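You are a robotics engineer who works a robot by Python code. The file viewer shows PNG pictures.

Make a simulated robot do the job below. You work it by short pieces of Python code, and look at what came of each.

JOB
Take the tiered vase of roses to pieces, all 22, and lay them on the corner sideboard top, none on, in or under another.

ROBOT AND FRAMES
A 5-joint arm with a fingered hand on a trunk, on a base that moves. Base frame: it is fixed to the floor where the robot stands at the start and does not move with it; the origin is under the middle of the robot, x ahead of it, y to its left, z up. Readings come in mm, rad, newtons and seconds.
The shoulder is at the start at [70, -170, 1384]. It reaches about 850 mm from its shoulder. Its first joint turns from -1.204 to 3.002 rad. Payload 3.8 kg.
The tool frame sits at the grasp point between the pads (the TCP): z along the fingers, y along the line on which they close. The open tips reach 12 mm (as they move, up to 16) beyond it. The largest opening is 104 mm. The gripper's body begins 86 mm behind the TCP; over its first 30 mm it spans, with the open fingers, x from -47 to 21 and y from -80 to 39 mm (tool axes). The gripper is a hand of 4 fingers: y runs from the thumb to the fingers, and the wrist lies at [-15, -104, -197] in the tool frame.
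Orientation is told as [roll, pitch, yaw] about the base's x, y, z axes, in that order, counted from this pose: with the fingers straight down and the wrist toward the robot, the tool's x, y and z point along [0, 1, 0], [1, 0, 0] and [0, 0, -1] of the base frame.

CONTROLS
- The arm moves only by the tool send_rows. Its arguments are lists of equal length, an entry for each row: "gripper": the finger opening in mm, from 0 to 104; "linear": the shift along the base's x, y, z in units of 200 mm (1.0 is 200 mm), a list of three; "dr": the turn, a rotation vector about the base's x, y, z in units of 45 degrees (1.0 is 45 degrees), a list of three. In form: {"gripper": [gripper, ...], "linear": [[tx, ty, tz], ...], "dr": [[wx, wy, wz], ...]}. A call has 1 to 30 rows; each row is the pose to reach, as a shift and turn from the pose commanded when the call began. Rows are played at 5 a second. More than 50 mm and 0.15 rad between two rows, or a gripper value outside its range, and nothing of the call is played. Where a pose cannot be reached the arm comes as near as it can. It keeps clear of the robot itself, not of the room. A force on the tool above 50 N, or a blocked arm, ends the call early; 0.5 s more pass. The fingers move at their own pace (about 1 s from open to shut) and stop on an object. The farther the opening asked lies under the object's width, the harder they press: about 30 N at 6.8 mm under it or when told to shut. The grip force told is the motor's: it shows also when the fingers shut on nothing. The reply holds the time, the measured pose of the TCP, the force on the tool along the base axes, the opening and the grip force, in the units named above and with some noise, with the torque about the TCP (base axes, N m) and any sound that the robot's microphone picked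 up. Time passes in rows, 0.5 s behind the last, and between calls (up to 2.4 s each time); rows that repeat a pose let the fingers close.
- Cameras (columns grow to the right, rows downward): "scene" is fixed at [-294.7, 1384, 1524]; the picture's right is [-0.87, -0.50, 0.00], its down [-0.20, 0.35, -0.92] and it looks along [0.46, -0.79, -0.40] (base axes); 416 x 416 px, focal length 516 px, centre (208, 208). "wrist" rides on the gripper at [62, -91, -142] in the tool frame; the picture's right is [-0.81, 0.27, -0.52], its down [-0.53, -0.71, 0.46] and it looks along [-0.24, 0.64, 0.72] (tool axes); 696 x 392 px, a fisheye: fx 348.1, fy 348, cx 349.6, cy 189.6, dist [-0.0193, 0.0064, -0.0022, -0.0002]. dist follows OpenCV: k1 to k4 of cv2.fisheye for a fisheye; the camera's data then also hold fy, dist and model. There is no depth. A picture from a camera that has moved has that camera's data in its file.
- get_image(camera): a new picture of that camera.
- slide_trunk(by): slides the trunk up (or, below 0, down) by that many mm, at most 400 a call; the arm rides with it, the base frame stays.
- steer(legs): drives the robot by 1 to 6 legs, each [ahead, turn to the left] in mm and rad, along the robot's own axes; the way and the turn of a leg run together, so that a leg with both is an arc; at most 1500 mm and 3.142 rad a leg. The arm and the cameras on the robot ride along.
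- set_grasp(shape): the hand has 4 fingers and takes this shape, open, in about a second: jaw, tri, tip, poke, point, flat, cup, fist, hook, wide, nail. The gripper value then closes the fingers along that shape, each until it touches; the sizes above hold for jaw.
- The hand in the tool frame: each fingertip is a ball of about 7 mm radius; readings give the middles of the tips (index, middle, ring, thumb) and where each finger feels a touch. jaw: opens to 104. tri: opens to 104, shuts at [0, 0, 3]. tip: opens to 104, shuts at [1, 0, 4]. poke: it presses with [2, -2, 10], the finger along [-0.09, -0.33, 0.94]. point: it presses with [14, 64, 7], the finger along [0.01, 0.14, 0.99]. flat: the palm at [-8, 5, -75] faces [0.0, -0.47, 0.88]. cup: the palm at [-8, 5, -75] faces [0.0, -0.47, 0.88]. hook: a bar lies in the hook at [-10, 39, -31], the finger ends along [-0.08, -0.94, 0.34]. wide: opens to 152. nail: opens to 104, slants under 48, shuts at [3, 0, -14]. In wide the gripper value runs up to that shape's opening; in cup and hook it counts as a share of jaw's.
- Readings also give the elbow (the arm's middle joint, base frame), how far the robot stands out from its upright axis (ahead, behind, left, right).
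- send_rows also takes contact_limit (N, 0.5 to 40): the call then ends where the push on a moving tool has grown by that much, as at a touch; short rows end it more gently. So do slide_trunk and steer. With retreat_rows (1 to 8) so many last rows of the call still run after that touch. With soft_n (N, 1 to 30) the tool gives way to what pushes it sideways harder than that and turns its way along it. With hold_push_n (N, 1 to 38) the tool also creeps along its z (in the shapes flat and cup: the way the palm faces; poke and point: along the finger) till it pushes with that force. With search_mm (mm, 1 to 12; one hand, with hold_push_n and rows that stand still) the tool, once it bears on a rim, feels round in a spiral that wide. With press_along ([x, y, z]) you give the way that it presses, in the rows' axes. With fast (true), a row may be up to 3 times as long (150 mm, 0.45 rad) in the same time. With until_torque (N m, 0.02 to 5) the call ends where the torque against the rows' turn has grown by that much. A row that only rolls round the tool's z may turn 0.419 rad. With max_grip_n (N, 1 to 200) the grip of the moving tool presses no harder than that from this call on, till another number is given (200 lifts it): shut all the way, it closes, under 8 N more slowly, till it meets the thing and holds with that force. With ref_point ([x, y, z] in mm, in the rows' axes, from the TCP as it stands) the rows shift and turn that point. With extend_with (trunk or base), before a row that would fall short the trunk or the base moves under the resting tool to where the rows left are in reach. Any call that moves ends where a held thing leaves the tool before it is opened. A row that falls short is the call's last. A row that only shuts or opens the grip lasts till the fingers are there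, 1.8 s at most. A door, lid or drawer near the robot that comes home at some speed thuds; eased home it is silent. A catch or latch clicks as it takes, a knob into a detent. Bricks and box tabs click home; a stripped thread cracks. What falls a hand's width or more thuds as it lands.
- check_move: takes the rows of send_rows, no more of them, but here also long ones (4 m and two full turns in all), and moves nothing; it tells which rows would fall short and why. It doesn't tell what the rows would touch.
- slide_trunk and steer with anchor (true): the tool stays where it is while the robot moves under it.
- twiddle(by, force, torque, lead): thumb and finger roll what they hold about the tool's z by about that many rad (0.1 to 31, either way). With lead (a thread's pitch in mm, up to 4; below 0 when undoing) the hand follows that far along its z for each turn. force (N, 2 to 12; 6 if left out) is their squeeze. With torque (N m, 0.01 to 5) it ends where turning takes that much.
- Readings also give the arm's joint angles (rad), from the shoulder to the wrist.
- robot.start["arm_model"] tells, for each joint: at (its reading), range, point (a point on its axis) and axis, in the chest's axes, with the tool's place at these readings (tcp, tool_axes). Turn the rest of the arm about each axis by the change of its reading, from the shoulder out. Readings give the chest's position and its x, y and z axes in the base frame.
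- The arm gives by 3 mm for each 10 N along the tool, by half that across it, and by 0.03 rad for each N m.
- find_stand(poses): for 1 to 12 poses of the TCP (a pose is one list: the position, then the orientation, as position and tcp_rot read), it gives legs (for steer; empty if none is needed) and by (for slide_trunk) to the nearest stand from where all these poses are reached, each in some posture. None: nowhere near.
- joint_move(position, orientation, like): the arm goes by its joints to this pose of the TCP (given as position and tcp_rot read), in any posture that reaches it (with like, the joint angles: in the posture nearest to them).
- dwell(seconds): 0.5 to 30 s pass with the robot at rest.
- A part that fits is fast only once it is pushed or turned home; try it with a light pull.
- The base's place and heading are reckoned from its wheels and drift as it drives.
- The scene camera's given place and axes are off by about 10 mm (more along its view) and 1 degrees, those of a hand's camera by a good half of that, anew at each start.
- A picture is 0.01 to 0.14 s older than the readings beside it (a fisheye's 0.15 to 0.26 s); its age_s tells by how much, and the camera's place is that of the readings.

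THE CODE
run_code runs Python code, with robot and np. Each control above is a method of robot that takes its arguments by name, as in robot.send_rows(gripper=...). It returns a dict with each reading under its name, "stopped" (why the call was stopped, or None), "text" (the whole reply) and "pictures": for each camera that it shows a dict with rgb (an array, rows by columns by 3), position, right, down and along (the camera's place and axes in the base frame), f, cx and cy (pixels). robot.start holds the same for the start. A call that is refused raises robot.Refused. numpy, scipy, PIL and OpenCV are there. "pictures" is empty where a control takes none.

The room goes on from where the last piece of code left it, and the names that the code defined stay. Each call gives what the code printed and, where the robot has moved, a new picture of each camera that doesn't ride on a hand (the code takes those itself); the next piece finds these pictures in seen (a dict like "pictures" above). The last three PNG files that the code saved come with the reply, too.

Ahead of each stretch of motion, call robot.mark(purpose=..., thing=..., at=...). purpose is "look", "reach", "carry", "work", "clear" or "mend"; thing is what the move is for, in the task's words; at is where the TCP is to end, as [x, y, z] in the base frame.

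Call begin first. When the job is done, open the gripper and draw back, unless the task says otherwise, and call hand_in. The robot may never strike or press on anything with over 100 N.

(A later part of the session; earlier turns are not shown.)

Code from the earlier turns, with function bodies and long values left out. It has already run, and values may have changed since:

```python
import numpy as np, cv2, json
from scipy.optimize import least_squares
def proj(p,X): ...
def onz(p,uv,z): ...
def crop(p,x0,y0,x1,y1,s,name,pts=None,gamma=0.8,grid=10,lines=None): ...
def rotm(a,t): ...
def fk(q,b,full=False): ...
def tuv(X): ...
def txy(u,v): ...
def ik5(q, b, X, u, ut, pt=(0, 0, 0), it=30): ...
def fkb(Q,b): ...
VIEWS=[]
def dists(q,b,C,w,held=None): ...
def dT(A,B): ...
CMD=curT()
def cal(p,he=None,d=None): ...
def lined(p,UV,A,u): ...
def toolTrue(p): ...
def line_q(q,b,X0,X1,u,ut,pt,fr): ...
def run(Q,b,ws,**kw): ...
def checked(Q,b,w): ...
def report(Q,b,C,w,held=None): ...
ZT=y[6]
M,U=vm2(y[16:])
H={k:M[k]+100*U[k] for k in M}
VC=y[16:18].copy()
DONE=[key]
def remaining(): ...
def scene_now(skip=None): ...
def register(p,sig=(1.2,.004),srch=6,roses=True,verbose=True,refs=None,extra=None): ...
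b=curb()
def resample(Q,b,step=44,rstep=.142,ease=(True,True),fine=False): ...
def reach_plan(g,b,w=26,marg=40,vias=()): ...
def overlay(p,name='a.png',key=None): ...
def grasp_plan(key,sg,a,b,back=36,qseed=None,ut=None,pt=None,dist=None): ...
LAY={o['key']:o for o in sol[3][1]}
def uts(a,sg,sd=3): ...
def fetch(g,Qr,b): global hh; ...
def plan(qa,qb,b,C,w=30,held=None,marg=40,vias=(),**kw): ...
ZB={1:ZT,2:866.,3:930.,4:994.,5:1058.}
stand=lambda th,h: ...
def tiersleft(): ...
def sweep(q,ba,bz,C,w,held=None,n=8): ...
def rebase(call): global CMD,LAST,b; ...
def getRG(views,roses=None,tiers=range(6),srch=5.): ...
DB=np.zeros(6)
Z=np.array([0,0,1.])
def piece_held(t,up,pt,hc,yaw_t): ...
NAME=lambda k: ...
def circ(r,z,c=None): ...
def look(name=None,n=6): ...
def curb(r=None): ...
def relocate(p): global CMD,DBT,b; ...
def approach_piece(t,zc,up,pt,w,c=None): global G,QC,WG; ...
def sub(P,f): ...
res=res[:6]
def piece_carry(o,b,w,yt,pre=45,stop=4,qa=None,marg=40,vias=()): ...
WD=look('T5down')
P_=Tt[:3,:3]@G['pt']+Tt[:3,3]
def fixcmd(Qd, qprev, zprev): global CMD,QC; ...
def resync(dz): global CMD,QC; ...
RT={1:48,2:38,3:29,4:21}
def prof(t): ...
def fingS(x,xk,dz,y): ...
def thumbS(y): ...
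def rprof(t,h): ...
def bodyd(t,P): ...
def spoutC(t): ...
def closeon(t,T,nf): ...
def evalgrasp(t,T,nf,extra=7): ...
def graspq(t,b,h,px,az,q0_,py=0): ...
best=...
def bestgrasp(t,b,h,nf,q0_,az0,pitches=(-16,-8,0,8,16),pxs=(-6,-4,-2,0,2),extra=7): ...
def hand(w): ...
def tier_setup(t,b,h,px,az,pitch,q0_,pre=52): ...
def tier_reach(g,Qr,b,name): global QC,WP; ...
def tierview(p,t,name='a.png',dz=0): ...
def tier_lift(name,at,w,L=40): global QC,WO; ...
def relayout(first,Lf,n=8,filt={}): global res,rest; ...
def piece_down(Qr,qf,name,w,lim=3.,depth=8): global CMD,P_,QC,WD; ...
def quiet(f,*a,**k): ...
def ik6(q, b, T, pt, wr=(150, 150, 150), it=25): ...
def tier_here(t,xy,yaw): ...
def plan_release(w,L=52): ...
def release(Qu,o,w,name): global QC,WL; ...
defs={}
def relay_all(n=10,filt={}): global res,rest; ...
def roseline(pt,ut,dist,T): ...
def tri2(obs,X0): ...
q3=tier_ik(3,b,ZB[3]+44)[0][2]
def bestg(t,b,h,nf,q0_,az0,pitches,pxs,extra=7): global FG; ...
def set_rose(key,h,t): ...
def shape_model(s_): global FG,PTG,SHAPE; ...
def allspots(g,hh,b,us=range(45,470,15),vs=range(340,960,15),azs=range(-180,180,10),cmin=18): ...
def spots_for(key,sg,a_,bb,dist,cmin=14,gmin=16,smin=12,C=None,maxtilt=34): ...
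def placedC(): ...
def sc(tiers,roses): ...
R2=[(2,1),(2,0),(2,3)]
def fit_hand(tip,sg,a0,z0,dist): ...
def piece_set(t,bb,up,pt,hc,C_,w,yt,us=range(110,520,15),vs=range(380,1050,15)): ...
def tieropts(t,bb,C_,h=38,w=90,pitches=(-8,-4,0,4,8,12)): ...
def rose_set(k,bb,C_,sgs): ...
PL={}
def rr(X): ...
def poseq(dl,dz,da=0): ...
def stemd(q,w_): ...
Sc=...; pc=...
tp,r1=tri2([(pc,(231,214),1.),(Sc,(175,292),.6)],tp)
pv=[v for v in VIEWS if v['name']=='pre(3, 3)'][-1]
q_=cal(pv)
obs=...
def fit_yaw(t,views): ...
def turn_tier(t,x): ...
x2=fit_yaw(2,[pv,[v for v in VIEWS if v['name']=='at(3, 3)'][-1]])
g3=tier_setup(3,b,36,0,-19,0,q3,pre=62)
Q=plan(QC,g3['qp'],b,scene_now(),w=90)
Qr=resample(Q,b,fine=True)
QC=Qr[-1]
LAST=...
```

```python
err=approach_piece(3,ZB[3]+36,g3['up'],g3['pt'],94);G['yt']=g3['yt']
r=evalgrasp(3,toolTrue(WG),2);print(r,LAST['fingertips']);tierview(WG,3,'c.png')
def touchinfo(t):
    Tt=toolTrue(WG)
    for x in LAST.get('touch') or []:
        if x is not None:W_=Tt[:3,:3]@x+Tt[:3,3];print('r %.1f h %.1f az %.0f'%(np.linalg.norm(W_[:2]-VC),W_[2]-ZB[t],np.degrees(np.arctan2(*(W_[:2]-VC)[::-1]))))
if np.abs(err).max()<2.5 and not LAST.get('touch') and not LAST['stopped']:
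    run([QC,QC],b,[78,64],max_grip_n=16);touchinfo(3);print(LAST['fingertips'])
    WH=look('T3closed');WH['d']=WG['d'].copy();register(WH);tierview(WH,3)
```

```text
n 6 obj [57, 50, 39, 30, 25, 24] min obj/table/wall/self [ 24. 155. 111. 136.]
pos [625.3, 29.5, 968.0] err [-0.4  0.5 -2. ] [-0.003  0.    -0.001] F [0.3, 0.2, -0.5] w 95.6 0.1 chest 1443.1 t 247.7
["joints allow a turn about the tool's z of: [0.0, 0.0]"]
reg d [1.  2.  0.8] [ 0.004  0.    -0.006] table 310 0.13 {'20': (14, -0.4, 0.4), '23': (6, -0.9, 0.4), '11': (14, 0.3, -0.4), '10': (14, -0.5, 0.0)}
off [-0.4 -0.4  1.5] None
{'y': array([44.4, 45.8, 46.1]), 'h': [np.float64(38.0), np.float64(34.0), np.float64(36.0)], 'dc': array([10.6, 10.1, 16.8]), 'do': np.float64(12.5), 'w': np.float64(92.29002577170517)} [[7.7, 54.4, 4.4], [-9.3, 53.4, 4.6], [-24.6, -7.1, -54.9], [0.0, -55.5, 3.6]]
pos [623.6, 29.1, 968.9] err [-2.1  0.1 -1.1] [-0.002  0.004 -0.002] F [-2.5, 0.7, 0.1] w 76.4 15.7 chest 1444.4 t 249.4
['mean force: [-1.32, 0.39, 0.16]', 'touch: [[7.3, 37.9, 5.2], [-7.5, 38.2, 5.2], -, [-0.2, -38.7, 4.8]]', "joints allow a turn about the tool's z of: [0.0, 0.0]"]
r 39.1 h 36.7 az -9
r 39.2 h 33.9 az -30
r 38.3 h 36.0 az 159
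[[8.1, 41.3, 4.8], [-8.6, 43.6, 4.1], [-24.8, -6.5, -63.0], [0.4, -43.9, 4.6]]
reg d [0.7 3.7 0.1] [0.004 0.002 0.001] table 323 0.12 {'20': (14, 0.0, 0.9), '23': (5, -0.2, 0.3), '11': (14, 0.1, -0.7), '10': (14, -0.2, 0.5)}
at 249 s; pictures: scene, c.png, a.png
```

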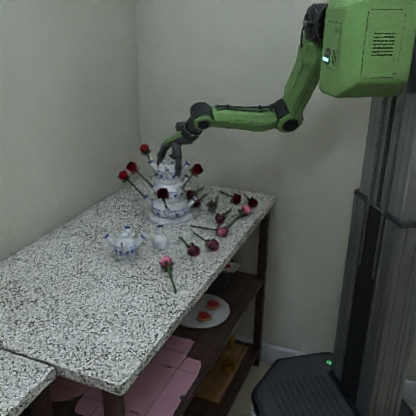

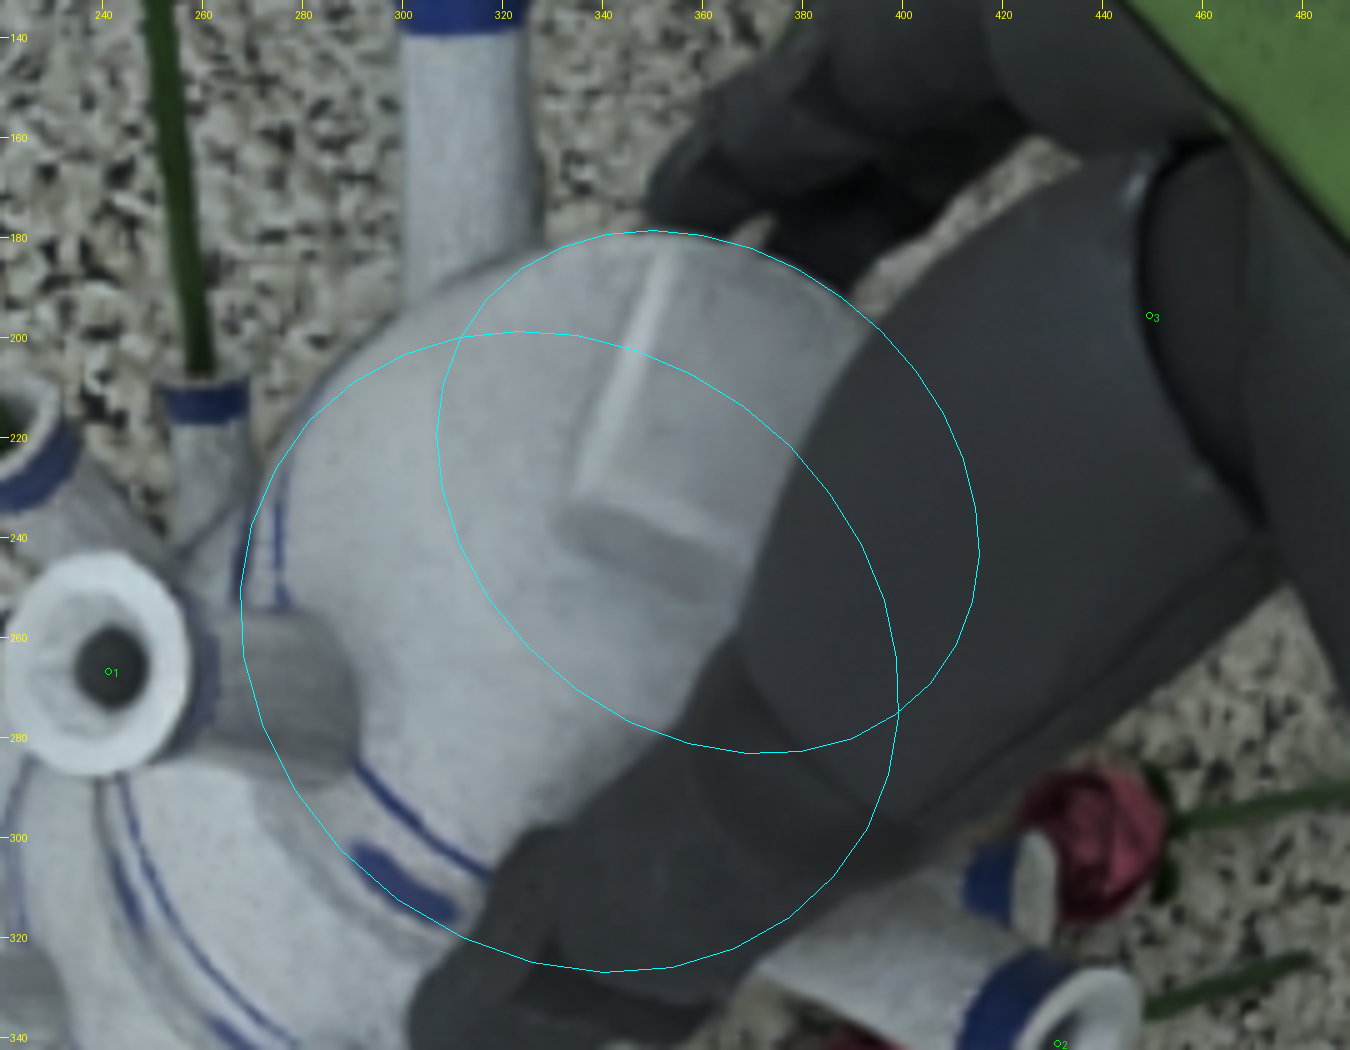

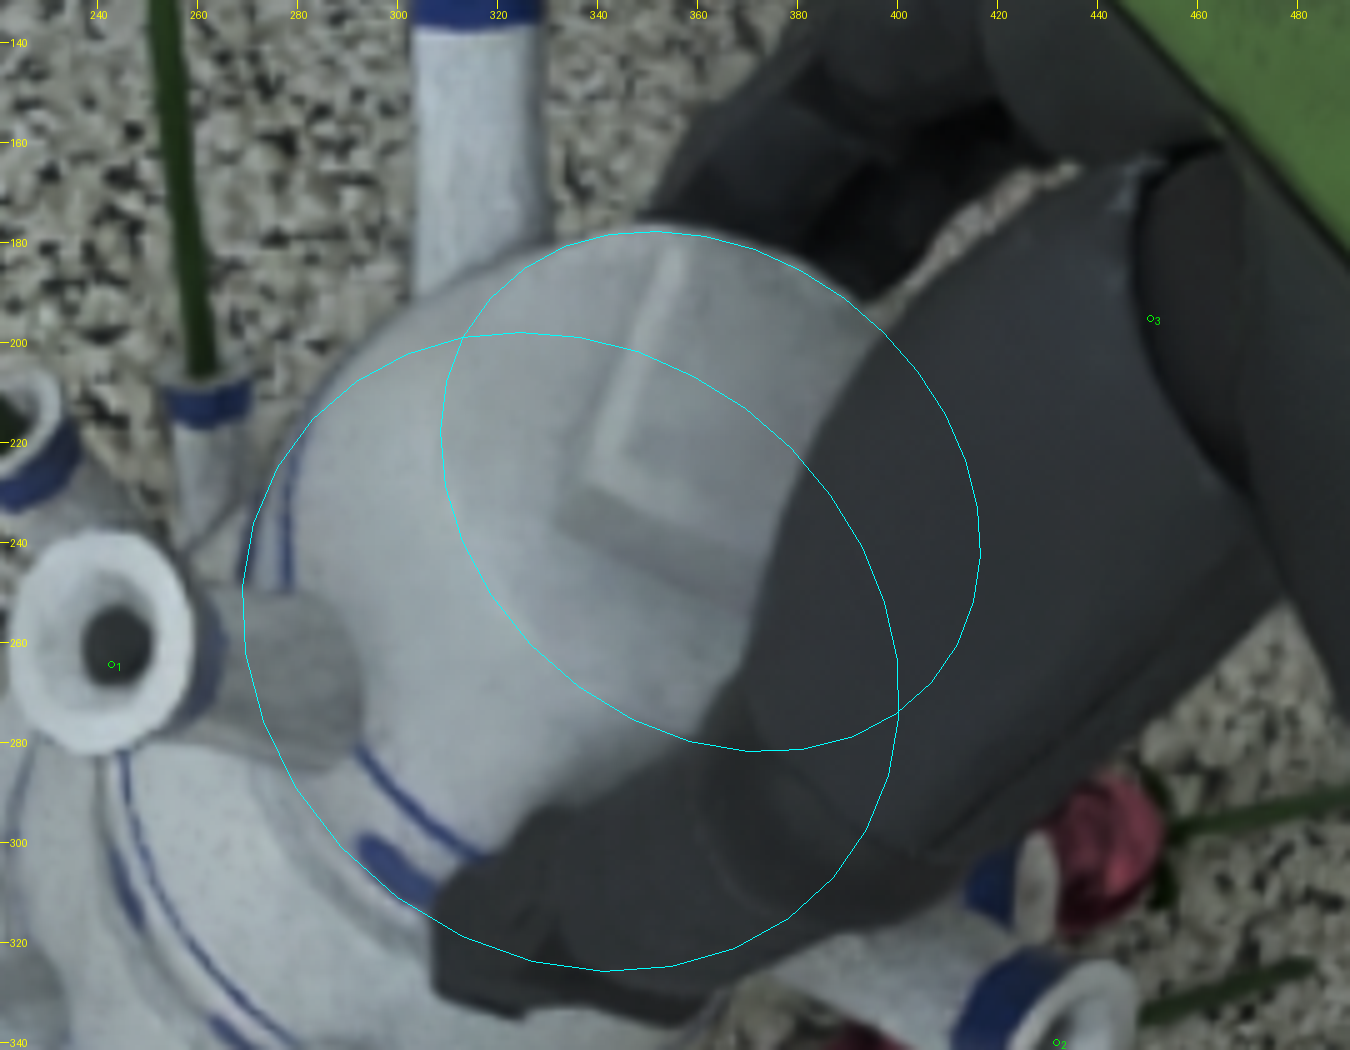

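```python
tier_lift('third tier of the vase',[*txy(140,850)[:2],ZT+36],62)
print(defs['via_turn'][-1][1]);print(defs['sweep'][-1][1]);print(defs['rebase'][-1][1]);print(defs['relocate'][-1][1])
```

```text
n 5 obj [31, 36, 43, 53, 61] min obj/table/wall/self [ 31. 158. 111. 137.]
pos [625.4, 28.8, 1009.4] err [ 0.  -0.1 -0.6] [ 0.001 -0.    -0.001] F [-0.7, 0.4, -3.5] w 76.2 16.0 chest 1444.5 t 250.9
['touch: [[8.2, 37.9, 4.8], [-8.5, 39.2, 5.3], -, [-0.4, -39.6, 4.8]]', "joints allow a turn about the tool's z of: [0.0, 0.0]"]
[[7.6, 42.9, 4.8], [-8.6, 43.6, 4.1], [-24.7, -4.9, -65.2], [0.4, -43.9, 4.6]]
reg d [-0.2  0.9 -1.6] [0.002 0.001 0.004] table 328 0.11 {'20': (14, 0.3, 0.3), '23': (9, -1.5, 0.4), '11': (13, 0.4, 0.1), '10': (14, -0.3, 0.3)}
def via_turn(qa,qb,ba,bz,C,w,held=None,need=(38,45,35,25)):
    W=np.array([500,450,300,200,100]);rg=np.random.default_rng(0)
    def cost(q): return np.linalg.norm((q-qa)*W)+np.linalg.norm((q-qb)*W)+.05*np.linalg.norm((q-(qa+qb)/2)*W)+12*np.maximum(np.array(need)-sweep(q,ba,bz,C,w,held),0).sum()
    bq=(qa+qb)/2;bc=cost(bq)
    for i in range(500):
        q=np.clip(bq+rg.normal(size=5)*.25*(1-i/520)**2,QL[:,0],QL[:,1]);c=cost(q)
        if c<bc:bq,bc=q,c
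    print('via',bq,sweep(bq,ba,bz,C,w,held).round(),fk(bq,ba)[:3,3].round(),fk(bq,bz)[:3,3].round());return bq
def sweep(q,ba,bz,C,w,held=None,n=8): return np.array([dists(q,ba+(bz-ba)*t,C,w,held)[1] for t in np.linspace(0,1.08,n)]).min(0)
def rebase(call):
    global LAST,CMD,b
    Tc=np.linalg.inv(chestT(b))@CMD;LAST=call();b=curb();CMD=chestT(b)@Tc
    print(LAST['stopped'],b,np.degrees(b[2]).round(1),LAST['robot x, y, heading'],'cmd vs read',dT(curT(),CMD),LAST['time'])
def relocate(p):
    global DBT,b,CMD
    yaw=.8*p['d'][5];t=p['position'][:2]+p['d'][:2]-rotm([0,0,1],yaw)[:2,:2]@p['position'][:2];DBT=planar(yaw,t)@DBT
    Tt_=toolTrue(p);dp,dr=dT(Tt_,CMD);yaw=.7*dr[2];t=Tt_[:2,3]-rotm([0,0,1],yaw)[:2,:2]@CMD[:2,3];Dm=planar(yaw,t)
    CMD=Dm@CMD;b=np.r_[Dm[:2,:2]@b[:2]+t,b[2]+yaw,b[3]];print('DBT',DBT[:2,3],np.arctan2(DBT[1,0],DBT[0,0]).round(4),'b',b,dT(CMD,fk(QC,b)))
at 251 s; pictures: scene, a.png
```

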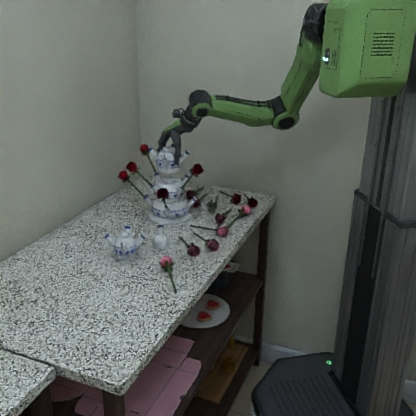

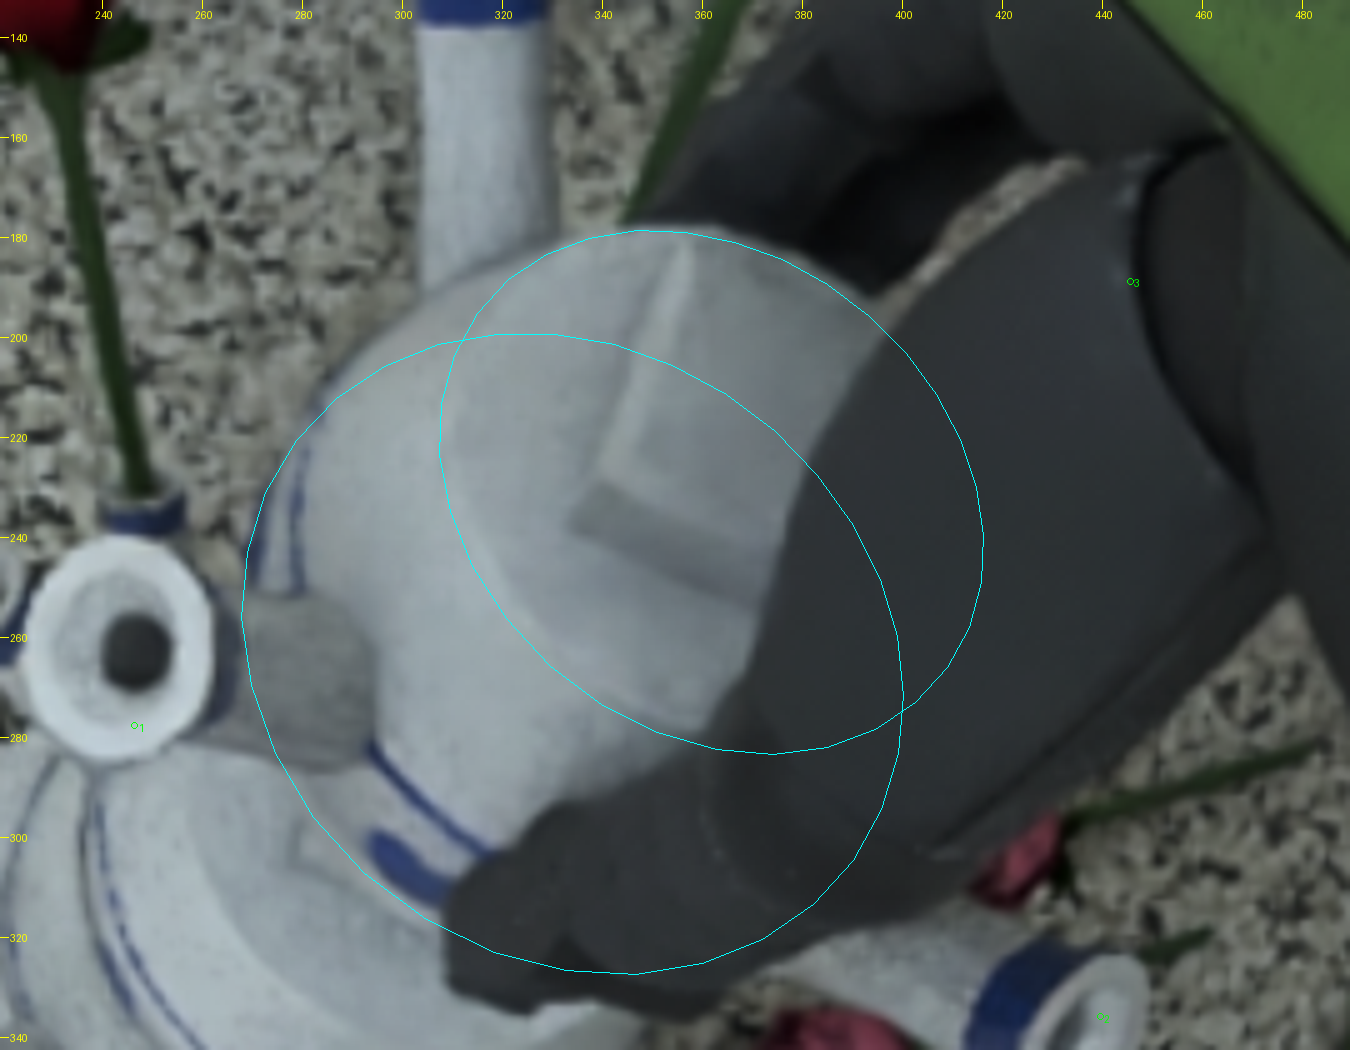

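```python
DONE.append('T3')
b62=stand(63,1444)
PC=PL[62];L3=piece_set(3,b62,G['up'],G['pt'],36,scene_now(),94,G['yt'],us=range(110,420,10),vs=range(560,960,10))['L']
for x in L3:x['pen']=x['pen']+.06*max(150-x['g'][0],0)+20*max(.55-x['q'][2],0)
relayout('T3',L3,12)
```

```text
3 62
[(np.float64(9.6), [140.0, 840.0, 93.0], 36, [0.58, 0.01, 0.56, -0.47, 0.33]), (np.float64(9.8), [190.0, 780.0, 84.0], 30, [0.46, 0.11, 0.76, -0.56, 0.48]), (np.float64(10.2), [140.0, 800.0, 90.0], 36, [0.4, 0.04, 0.86, -0.6, 0.38]), (np.float64(10.5), [140.0, 840.0, 93.0], 36, [0.58, 0.01, 0.56, -0.47, 0.33]), (np.float64(10.5), [140.0, 840.0, 93.0], 36, [0.58, 0.01, 0.56, -0.47, 0.33]), (np.float64(10.6), [140.0, 840.0, 93.0], 36, [0.58, 0.01, 0.56, -0.47, 0.33])]
at 251 s; pictures: m.png
```

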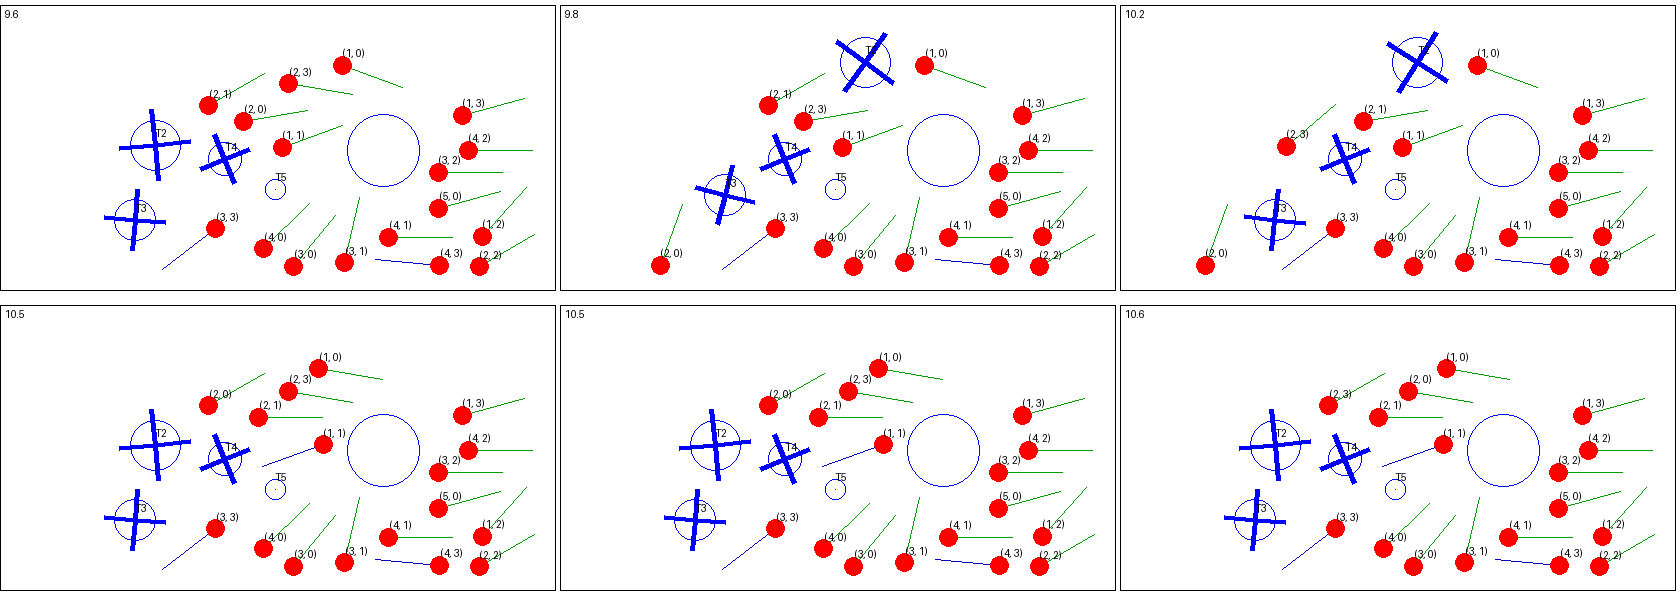

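```python
for o in res[0][1]:LAY[o['key']]=o
o=LAY['T3'];held=piece_held(3,G['up'],G['pt'],36,G['yt']);C=scene_now();bz=np.r_[b[:2],np.radians(63),b[3]]
qpre=ik5(o['q'],bz,o['X']+[0,0,45],Z,G['upE'],G['ptE'])[0];Wq=np.array([500,450,300,200,100]);out=[]
for u_ in range(220,330,20):
    for v_ in range(340,560,30):
        for z_ in range(1010,1130,20):
            q,e=ik5(QC,b,np.r_[txy(u_,v_)[:2],z_],Z,G['upE'],G['ptE'])
            if e>.3:continue
            sw=sweep(q,b,bz,C,76,held,n=9)
            out.append((np.linalg.norm((q-QC)*Wq)+np.linalg.norm((q-qpre)*Wq)+12*np.maximum(np.array([42,45,35,25])-sw,0).sum(),(u_,v_,z_),sw.round(),q))
out.sort(key=lambda x:x[0])
for x in out[:6]:print(round(x[0]),x[1],x[2],x[3].round(2),tuv(fk(x[3],bz)[:3,3]).round())
```

```text
554 (280, 550, 1050) [ 41. 204. 221.  63.] [ 0.37  0.18  1.66 -1.39  0.58] [[187. 757.]]
557 (260, 550, 1030) [ 41. 184. 235.  57.] [ 0.31  0.16  1.69 -1.35  0.55] [[169. 750.]]
557 (260, 550, 1050) [ 54. 204. 235.  58.] [ 0.33  0.16  1.74 -1.42  0.56] [[169. 750.]]
562 (240, 460, 1050) [ 43. 204. 188.  96.] [ 0.14  0.33  1.96 -1.52  0.86] [[181. 658.]]
564 (280, 550, 1070) [ 49. 224. 222.  64.] [ 0.4   0.18  1.7  -1.45  0.58] [[187. 757.]]
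564 (240, 490, 1050) [ 43. 204. 214.  82.] [ 0.19  0.27  1.92 -1.49  0.74] [[171. 687.]]
at 251 s; pictures: none, as the robot has not moved
```

```python
qv=[x for x in out if x[1]==(260,550,1050)][0][3]
Q=plan(QC,qv,b,C,76,held,40,(),tilt=(G['upE'],250));Qr=resample(Q,b,step=40);m=report(Qr,b,C,76,held)
print(np.c_[tuv(fkb(Qr,b)[1]),fkb(Qr,b)[1][:,2]-ZT].round().astype(int).tolist(),np.degrees(np.arccos((fkb(Qr,b)[0]@G['upE'])[:,2].clip(-1,1))).max())
if m[0]>14 and checked(Qr,b,62):
    robot.mark(purpose='carry',thing='third tier of the vase',at=o['X'].round().tolist())
    run(Qr,b,62);QC=Qr[-1]
    if not LAST['stopped'] and sum(x is not None for x in LAST['touch'])==3:
        rebase(lambda:robot.steer(legs=[[0,float(np.radians(63)-b[2])]]));print(LAST['touch'],LAST['gripper_width'],LAST.get('heard'))
        WB=look('turned');register(WB,sig=(4,.01),srch=10);relocate(WB);overlay(WB)
```

```text
n 8 obj [37, 46, 39, 40, 40, 43, 49, 54] min obj/table/wall/self [ 37. 168. 119.  58.]
[[276, 354, 216], [267, 385, 227], [255, 416, 236], [246, 447, 246], [246, 481, 252], [254, 514, 253], [260, 537, 253], [262, 547, 252]] 0.10594922415931539
pos [582.9, 234.6, 1052.7] err [ 0.9  1.4 -1.3] [-0.001  0.    -0.003] F [-0.1, 0.6, -3.1] w 76.3 16.2 chest 1444.5 t 252.9
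['touch: [[7.0, 39.0, 4.7], [-8.0, 39.3, 4.3], -, [-1.3, -38.9, 5.1]]', "joints allow a turn about the tool's z of: [0.0, 0.0]"]
None [   0.233   -2.578    1.11  1444.5  ] 63.6 [3.0, -1.1, 1.118] cmd vs read (array([ 0.9, -1.8, -1.9]), array([-0.002,  0.002, -0.005])) 254.5
[[8.0, 37.9, 4.9], [-9.0, 38.5, 5.3], None, [-1.0, -39.1, 5.2]] 75.7 None
reg d [-1.   3.   1.7] [0.002 0.    0.   ] table 439 0.11 {}
DBT [-1.818  0.566] -0.0056 b [   0.117   -1.666    1.108 1444.5  ] (array([0., 0., 0.]), array([-0., -0., -0.]))
at 255 s; pictures: scene, a.png
```

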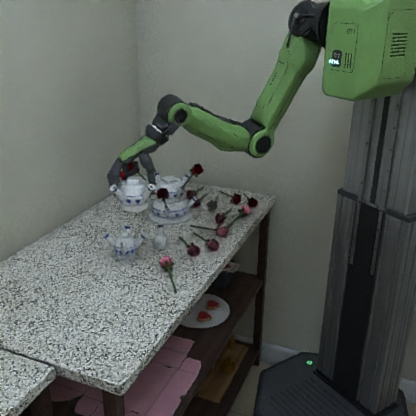

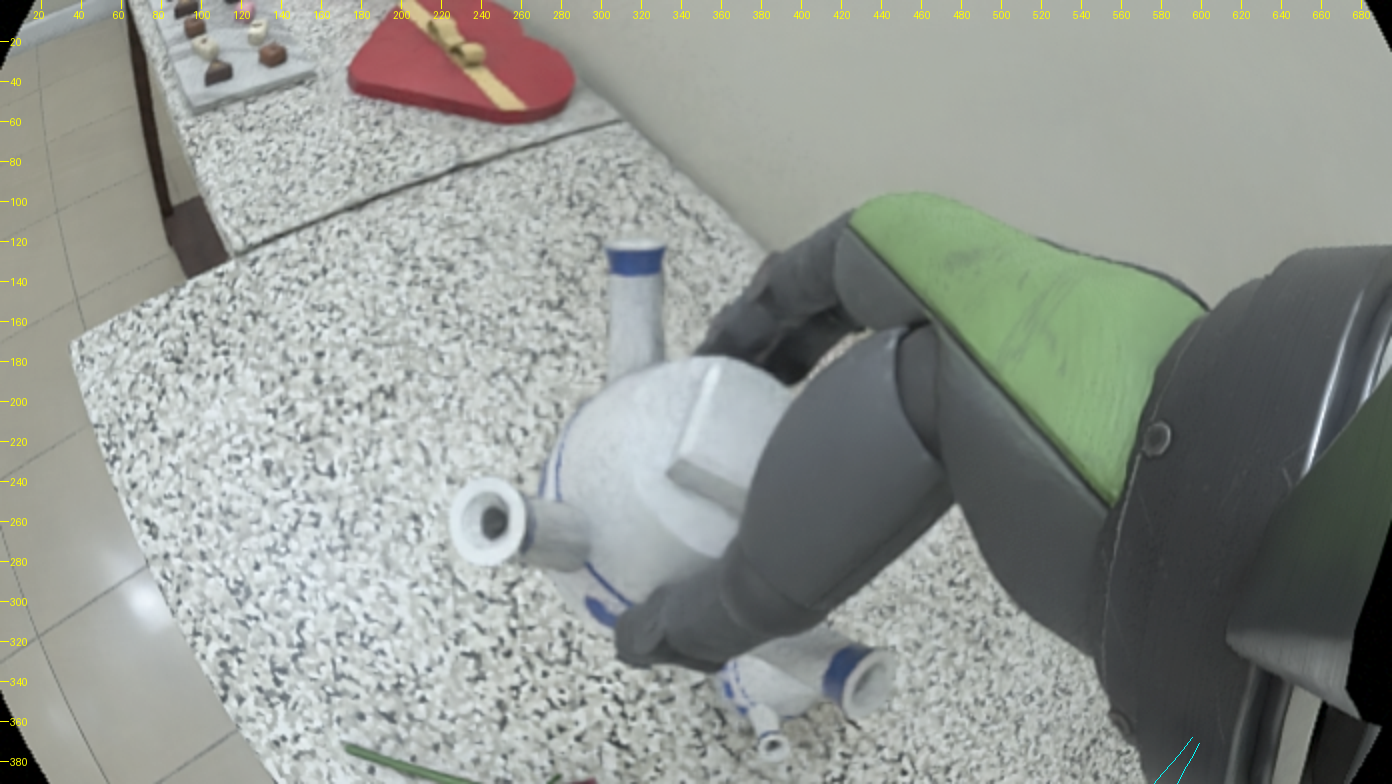

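```python
o=dict(LAY['T3']);o['q']=ik5(o['q'],b,o['X'],Z,G['up'],G['pt'])[0];LAY['T3']=o
Qr,m,qf=piece_carry(o,b,76,G['yt'],stop=5)
if m[0]>20 and m[3]>15 and checked(Qr,b,62):
    ok=quiet(piece_down,Qr,qf,'third tier of the vase',62,lim=4.,depth=9);print(ok)
    WH=look('T3set');crop(cal(WH,None,WD['d']),180,100,500,392,4,'a.png',gamma=.9,grid=20,lines=[circ(36,ZT,P_[:2])])
    Qu,o=plan_release(94,L=60)
```

```text
max tilt 0.0
n 8 obj [135, 114, 101, 98, 91, 77, 70, 67] min obj/table/wall/self [ 67.  -3. 298.  38.]
[[167, 766, 236], [165, 785, 202], [161, 803, 168], [155, 819, 133], [148, 834, 99], [143, 839, 69], [143, 839, 51], [143, 839, 45]]
pos [426.0, 503.9, 845.0] err [-1.5 -0.1 -1.6] [-0.002 -0.002 -0.001] F [0.1, -0.5, -2.5] w 75.2 16.1 chest 1444.5 t 256.5
['touch: [[7.9, 37.7, 4.6], [-7.5, 38.8, 5.3], -, [-0.8, -38.6, 5.3]]', "joints allow a turn about the tool's z of: [0.0, 0.0]"]
reg d [ 3.2 -0.4  4.1] [ 0.     0.001 -0.001] table 241 0.13 {}
true pt [[144.641 839.14 ]] gap 9.1 lean 0.5
stopped in row 3: the force on the tool changed by as much as was asked; the commanded pose now lies on the row's line, as far along as the tool got
pos [425.1, 505.7, 843.6] err [-2.4  1.7  6. ] [-0.002 -0.002 -0.002] F [0.7, 0.3, -1.4] w 74.7 16.1 chest 1444.5 t 257.6
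['touch: [[7.8, 37.7, 5.6], [-8.1, 38.1, 5.3], -, [0.5, -39.0, 5.1]]', "joints allow a turn about the tool's z of: [0.0, 0.0]", "stopped in row 3: the force on the tool changed by as much as was asked; the commanded pose now lies on the row's line, as far along as the tool got"]

True
0 [0. 0. 0.] 9.1; 4 [-0. -0. -0.] 11.3; 14 [-0. -0. -0.] 15.3; 28 [-0. -0. -0.] 18.4; 42 [-0. -0. -0.] 23.5; 60 [-0.  -0.1 -0.1] 34.4; 
n 6 obj [58, 60, 65, 74, 85, 99] min obj/table/wall/self [ 58.  29. 298.  36.]
True
at 258 s; pictures: scene, a.png
```

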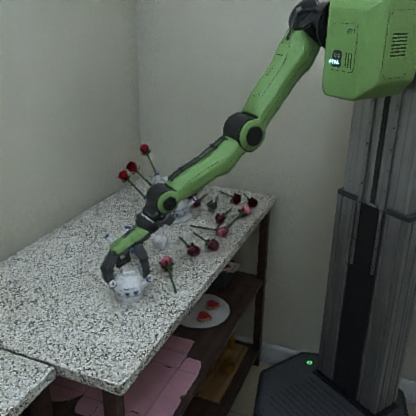

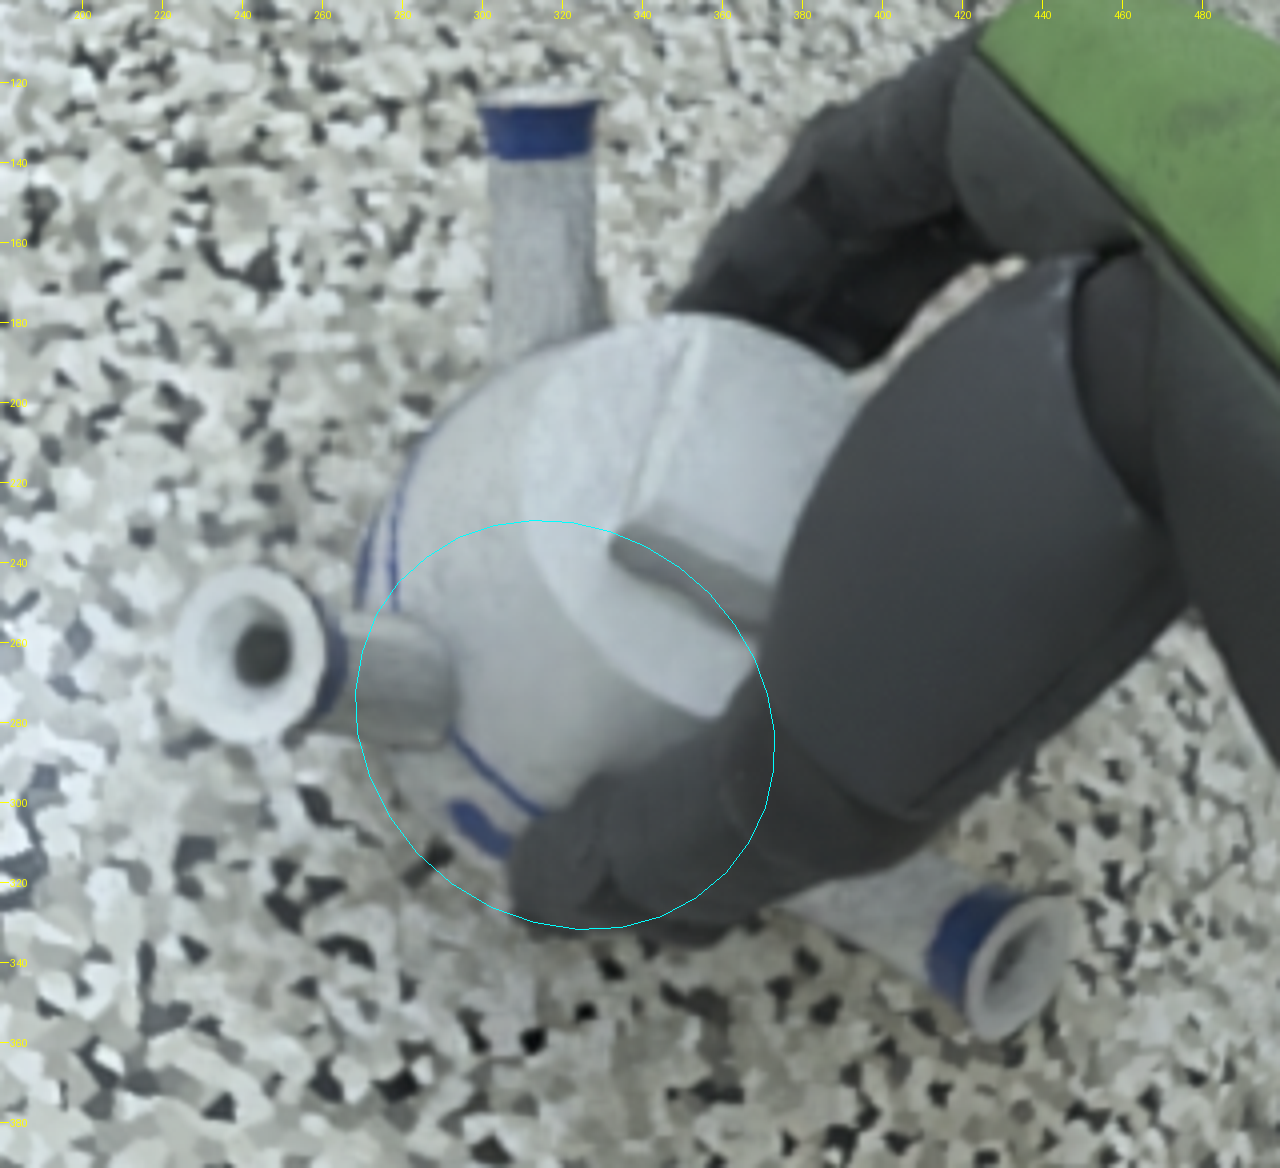

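```python
release(Qu,o,94,'third tier of the vase')
shape_model('jaw');print(dists(QC,b,scene_now(),104)[1].round())
for key in R2:
    print(key,[(x[:4],x[4].round(2).tolist()) for x in best(key,b,As=(-5,0,5,10),C=scene_now(key))[:6]])
```

```text
pos [424.2, 503.6, 904.5] err [-3.3 -0.4  0.9] [-0.001 -0.002 -0.   ] F [0.7, -0.6, 0.3] w 95.2 0.1 chest 1444.9 t 260.1
["joints allow a turn about the tool's z of: [0.0, 0.0]"]
reg d [ 3.  -0.1 -3.7] [ 0.001  0.002 -0.002] table 213 0.11 {}
[ 23.  89. 298.  36.]
(2, 1) [((28, 1, 0, 16), [-0.66, 0.95, 1.18, 0.93, 1.6]), ((27, -1, 0, 18), [-0.67, 0.75, 1.19, 0.93, -1.71]), ((28, 1, -5, 15), [-0.58, 0.87, 1.06, 1.07, 1.62]), ((28, -1, -5, 15), [-0.58, 0.67, 1.05, 1.08, -1.8]), ((27, 1, 5, 17), [-0.73, 1.03, 1.28, 0.8, 1.59]), ((28, 1, 10, 19), [-0.8, 1.12, 1.37, 0.68, 1.58])]
(2, 0) [((28, 1, 0, 5), [-0.49, 1.0, 1.51, -0.35, 2.44]), ((28, 1, -5, 4), [-0.49, 0.99, 1.42, -0.15, 2.49]), ((27, 1, 5, 5), [-0.46, 0.98, 1.58, -0.56, 2.37]), ((28, 1, 10, 4), [-0.41, 0.94, 1.63, -0.75, 2.26]), ((6, -1, -5, 4), [-0.46, 0.86, 1.59, -0.33, -0.88])]
(2, 3) [((27, -1, 0, 1), [-0.11, 0.83, 0.27, 1.3, 0.01]), ((28, 1, 0, 5), [-0.59, 1.05, 1.48, -0.82, -2.7]), ((27, -1, 0, 5), [-0.44, 1.01, 1.49, -0.78, 0.32]), ((27, 1, 5, 1), [-0.69, 1.12, 1.45, -0.61, -2.64]), ((26, -1, 5, 1), [-0.2, 0.87, 0.41, 1.2, 0.1]), ((26, -1, 5, 1), [-0.57, 1.11, 1.48, -0.57, 0.52])]
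at 260 s; pictures: scene, l.png
```

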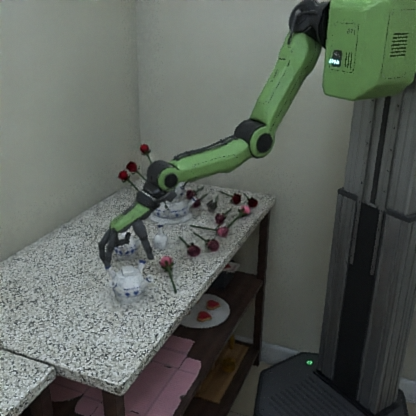

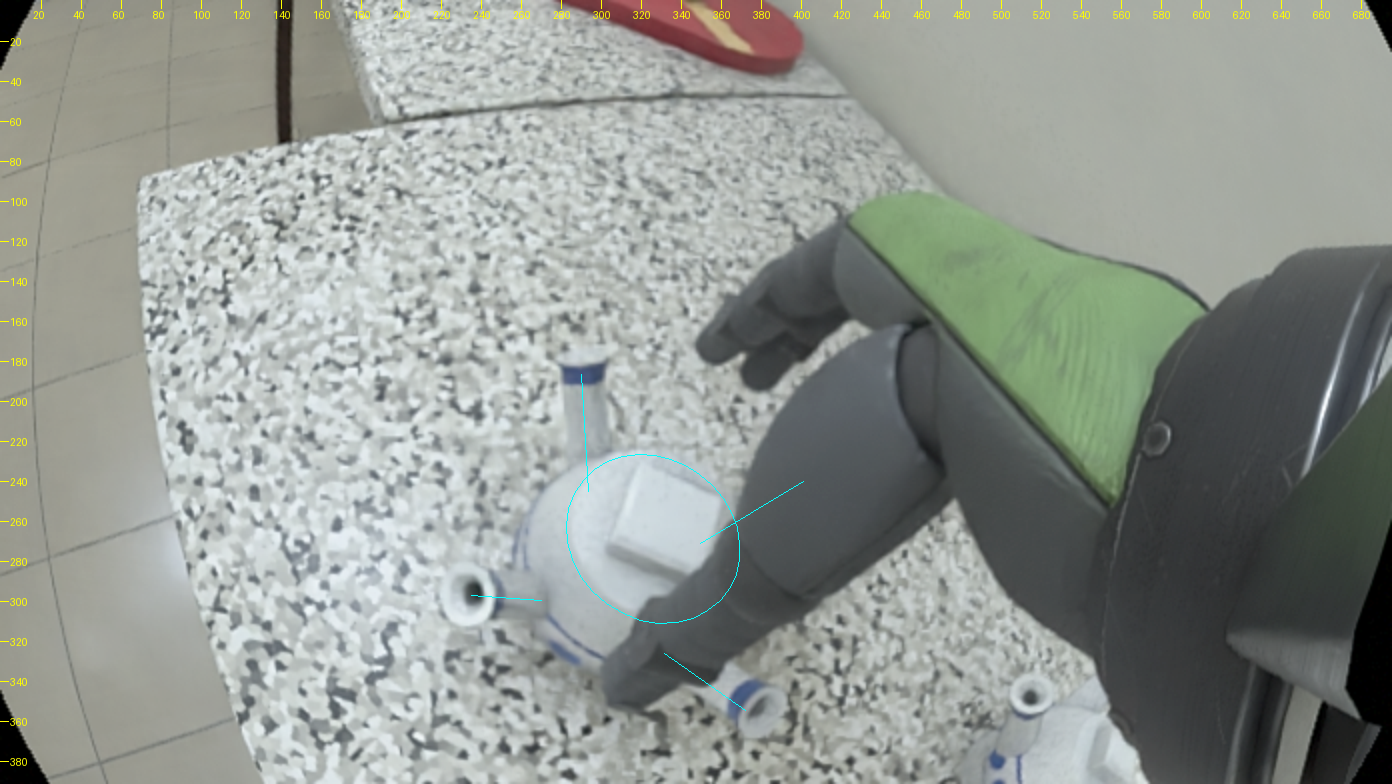

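```python
g=grasp_plan((2,1),1,0,b,ut=uts(2,1),back=34);Qr,m=reach_plan(g,b);report(Qr[:4],b,scene_now(),96);report(Qr[:6],b,scene_now(),60)
print(np.c_[tuv(fkb(Qr,b)[1]),fkb(Qr,b)[1][:,2]-ZT].round().astype(int).tolist(),checked(Qr,b,26))
Qp=line_q(g['q'],b,g['X'],g['X']+42*g['u'],g['u'],g['ut'],g['pt0'],[0,.5,1]);print(Qp.round(2));report(Qp,b,scene_now((2,1)),10)
print(LAY[(2,1)]['g'])
```

```text
(2, 1) grasp (28, 1, 0, 16) e 0.00 0.01 [-0.653  0.943  1.163  0.953  1.561] clear [ 28. 156.  65. 205.] pre [-0.667  1.007  1.081  1.046  1.609] 24 0.25 z [-0.44  0.66 -0.61]
n 22 obj [31, 44, 70, 80, 74, 55, 42, 47, 48, 42, 40, 45, 49, 50, 45, 42, 40, 37, 33, 28, 25, 25] min obj/table/wall/self [25. 97. 65. 36.]
n 4 obj [28, 37, 63, 83] min obj/table/wall/self [ 28.  97. 284.  36.]
n 6 obj [26, 38, 65, 84, 74, 55] min obj/table/wall/self [ 26.  98. 187.  36.]
[[154, 826, 109], [176, 793, 126], [193, 757, 142], [207, 719, 159], [219, 681, 175], [228, 641, 191], [234, 605, 203], [239, 575, 210], [242, 549, 215], [244, 526, 218], [243, 502, 217], [240, 472, 212], [238, 440, 208], [237, 416, 206], [234, 399, 205], [229, 386, 204], [223, 377, 202], [215, 371, 200], [206, 368, 196], [200, 368, 192], [196, 368, 191], [196, 368, 190]] True
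[[-0.65  0.94  1.16  0.95  1.56]
 [-0.74  1.05  1.29  0.89  1.61]
 [-0.82  1.17  1.39  0.84  1.67]]
n 3 obj [25, 45, 66] min obj/table/wall/self [ 25. 154.  59. 205.]
[390. 655. 120.]
at 260 s; pictures: scene
```

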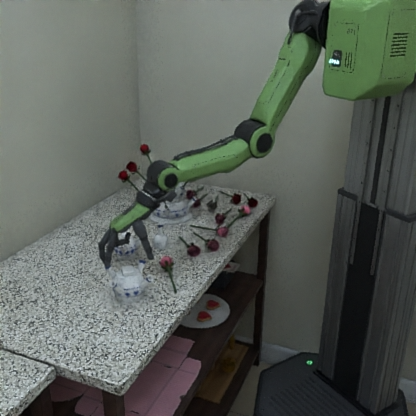

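```python
robot.mark(purpose='reach',thing=NAME(g['key']),at=g['X'].round().tolist())
LAST=robot.set_grasp(shape='jaw');WCUR=104;print(LAST['stopped'],LAST['fingertips'],LAST.get('touch'),DB)
ok=fetch(g,Qr,b);print(ok,LAST['fingertips'])
```

```text
None [[6.5, 57.7, 1.8], [-11.1, 58.5, 3.8], [-27.7, 51.2, 1.3], [0.6, -58.9, 1.8]] None [0. 0. 0. 0. 0. 0.]
pos [538.0, 46.4, 991.5] err [-2.2  2.3 -0.4] [-0.001  0.001  0.002] F [-0.5, 0.5, 0.7] w 27.1 0.1 chest 1444.9 t 265.6
["joints allow a turn about the tool's z of: [0.0, 0.0]"]
reg d [-0.  -0.5  0.5] [-0.008 -0.011  0.002] table 198 0.14 {'21': (6, -1.1, -1.5), '11': (5, -0.1, -0.1)}
true-cmd (array([-0.3,  0.4, -0.4]), array([-0.008, -0.011,  0.003]))
n 5 obj [31, 28, 27, 28, 28] min obj/table/wall/self [ 27. 156.  66. 204.]
pos [518.4, 69.5, 977.6] err [-1.4  2.3 -1.2] [-0.007 -0.003  0.005] F [0.2, -0.6, 0.6] w 22.6 0.1 chest 1444.9 t 267.0
["joints allow a turn about the tool's z of: [0.0, 0.0]"]
reg d [-1.  -0.5  1.8] [-0.004 -0.006 -0.004] table 214 0.12 {'21': (4, 0.5, -0.5)}
true-cmd (array([-0.8, -0. ,  0.6]), array([-0.009, -0.008, -0.   ])) grasp point off (tool) [-0.9  0.6  0.4] touch None
pos [517.3, 68.7, 978.3] err [-2.7  0.9 -0.5] [-0.003  0.003  0.002] F [0.4, 0.2, -0.3] w 4.1 8.1 chest 1444.9 t 268.5
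['touch: [[6.8, 0.8, 4.5], [-10.6, -0.3, 3.1], [-27.4, -0.8, 3.6], [0.0, -5.1, 2.8]]', "joints allow a turn about the tool's z of: [0.0, 0.0]"]
pos [492.4, 78.9, 1008.1] err [-1.2  1.3 -1.9] [0.001 0.004 0.001] F [-0.5, -0.4, 0.1] w 3.7 8.0 chest 1444.9 t 271.2
['touch: [[6.2, 0.5, 3.4], [-10.9, -1.2, 2.7], [-26.5, -1.7, 3.4], [0.2, -5.2, 2.3]]', "joints allow a turn about the tool's z of: [0.0, 0.0]"]
in hand: score 6.64 a -2 side 8 [-2.5 -1.3  2.8]
True [[4.7, 6.0, 3.4], [-10.5, 5.1, 2.7], [-25.8, 2.5, 0.4], [1.3, -11.3, 3.2]]
at 271 s; pictures: scene, a.png, c.png, b.png
```

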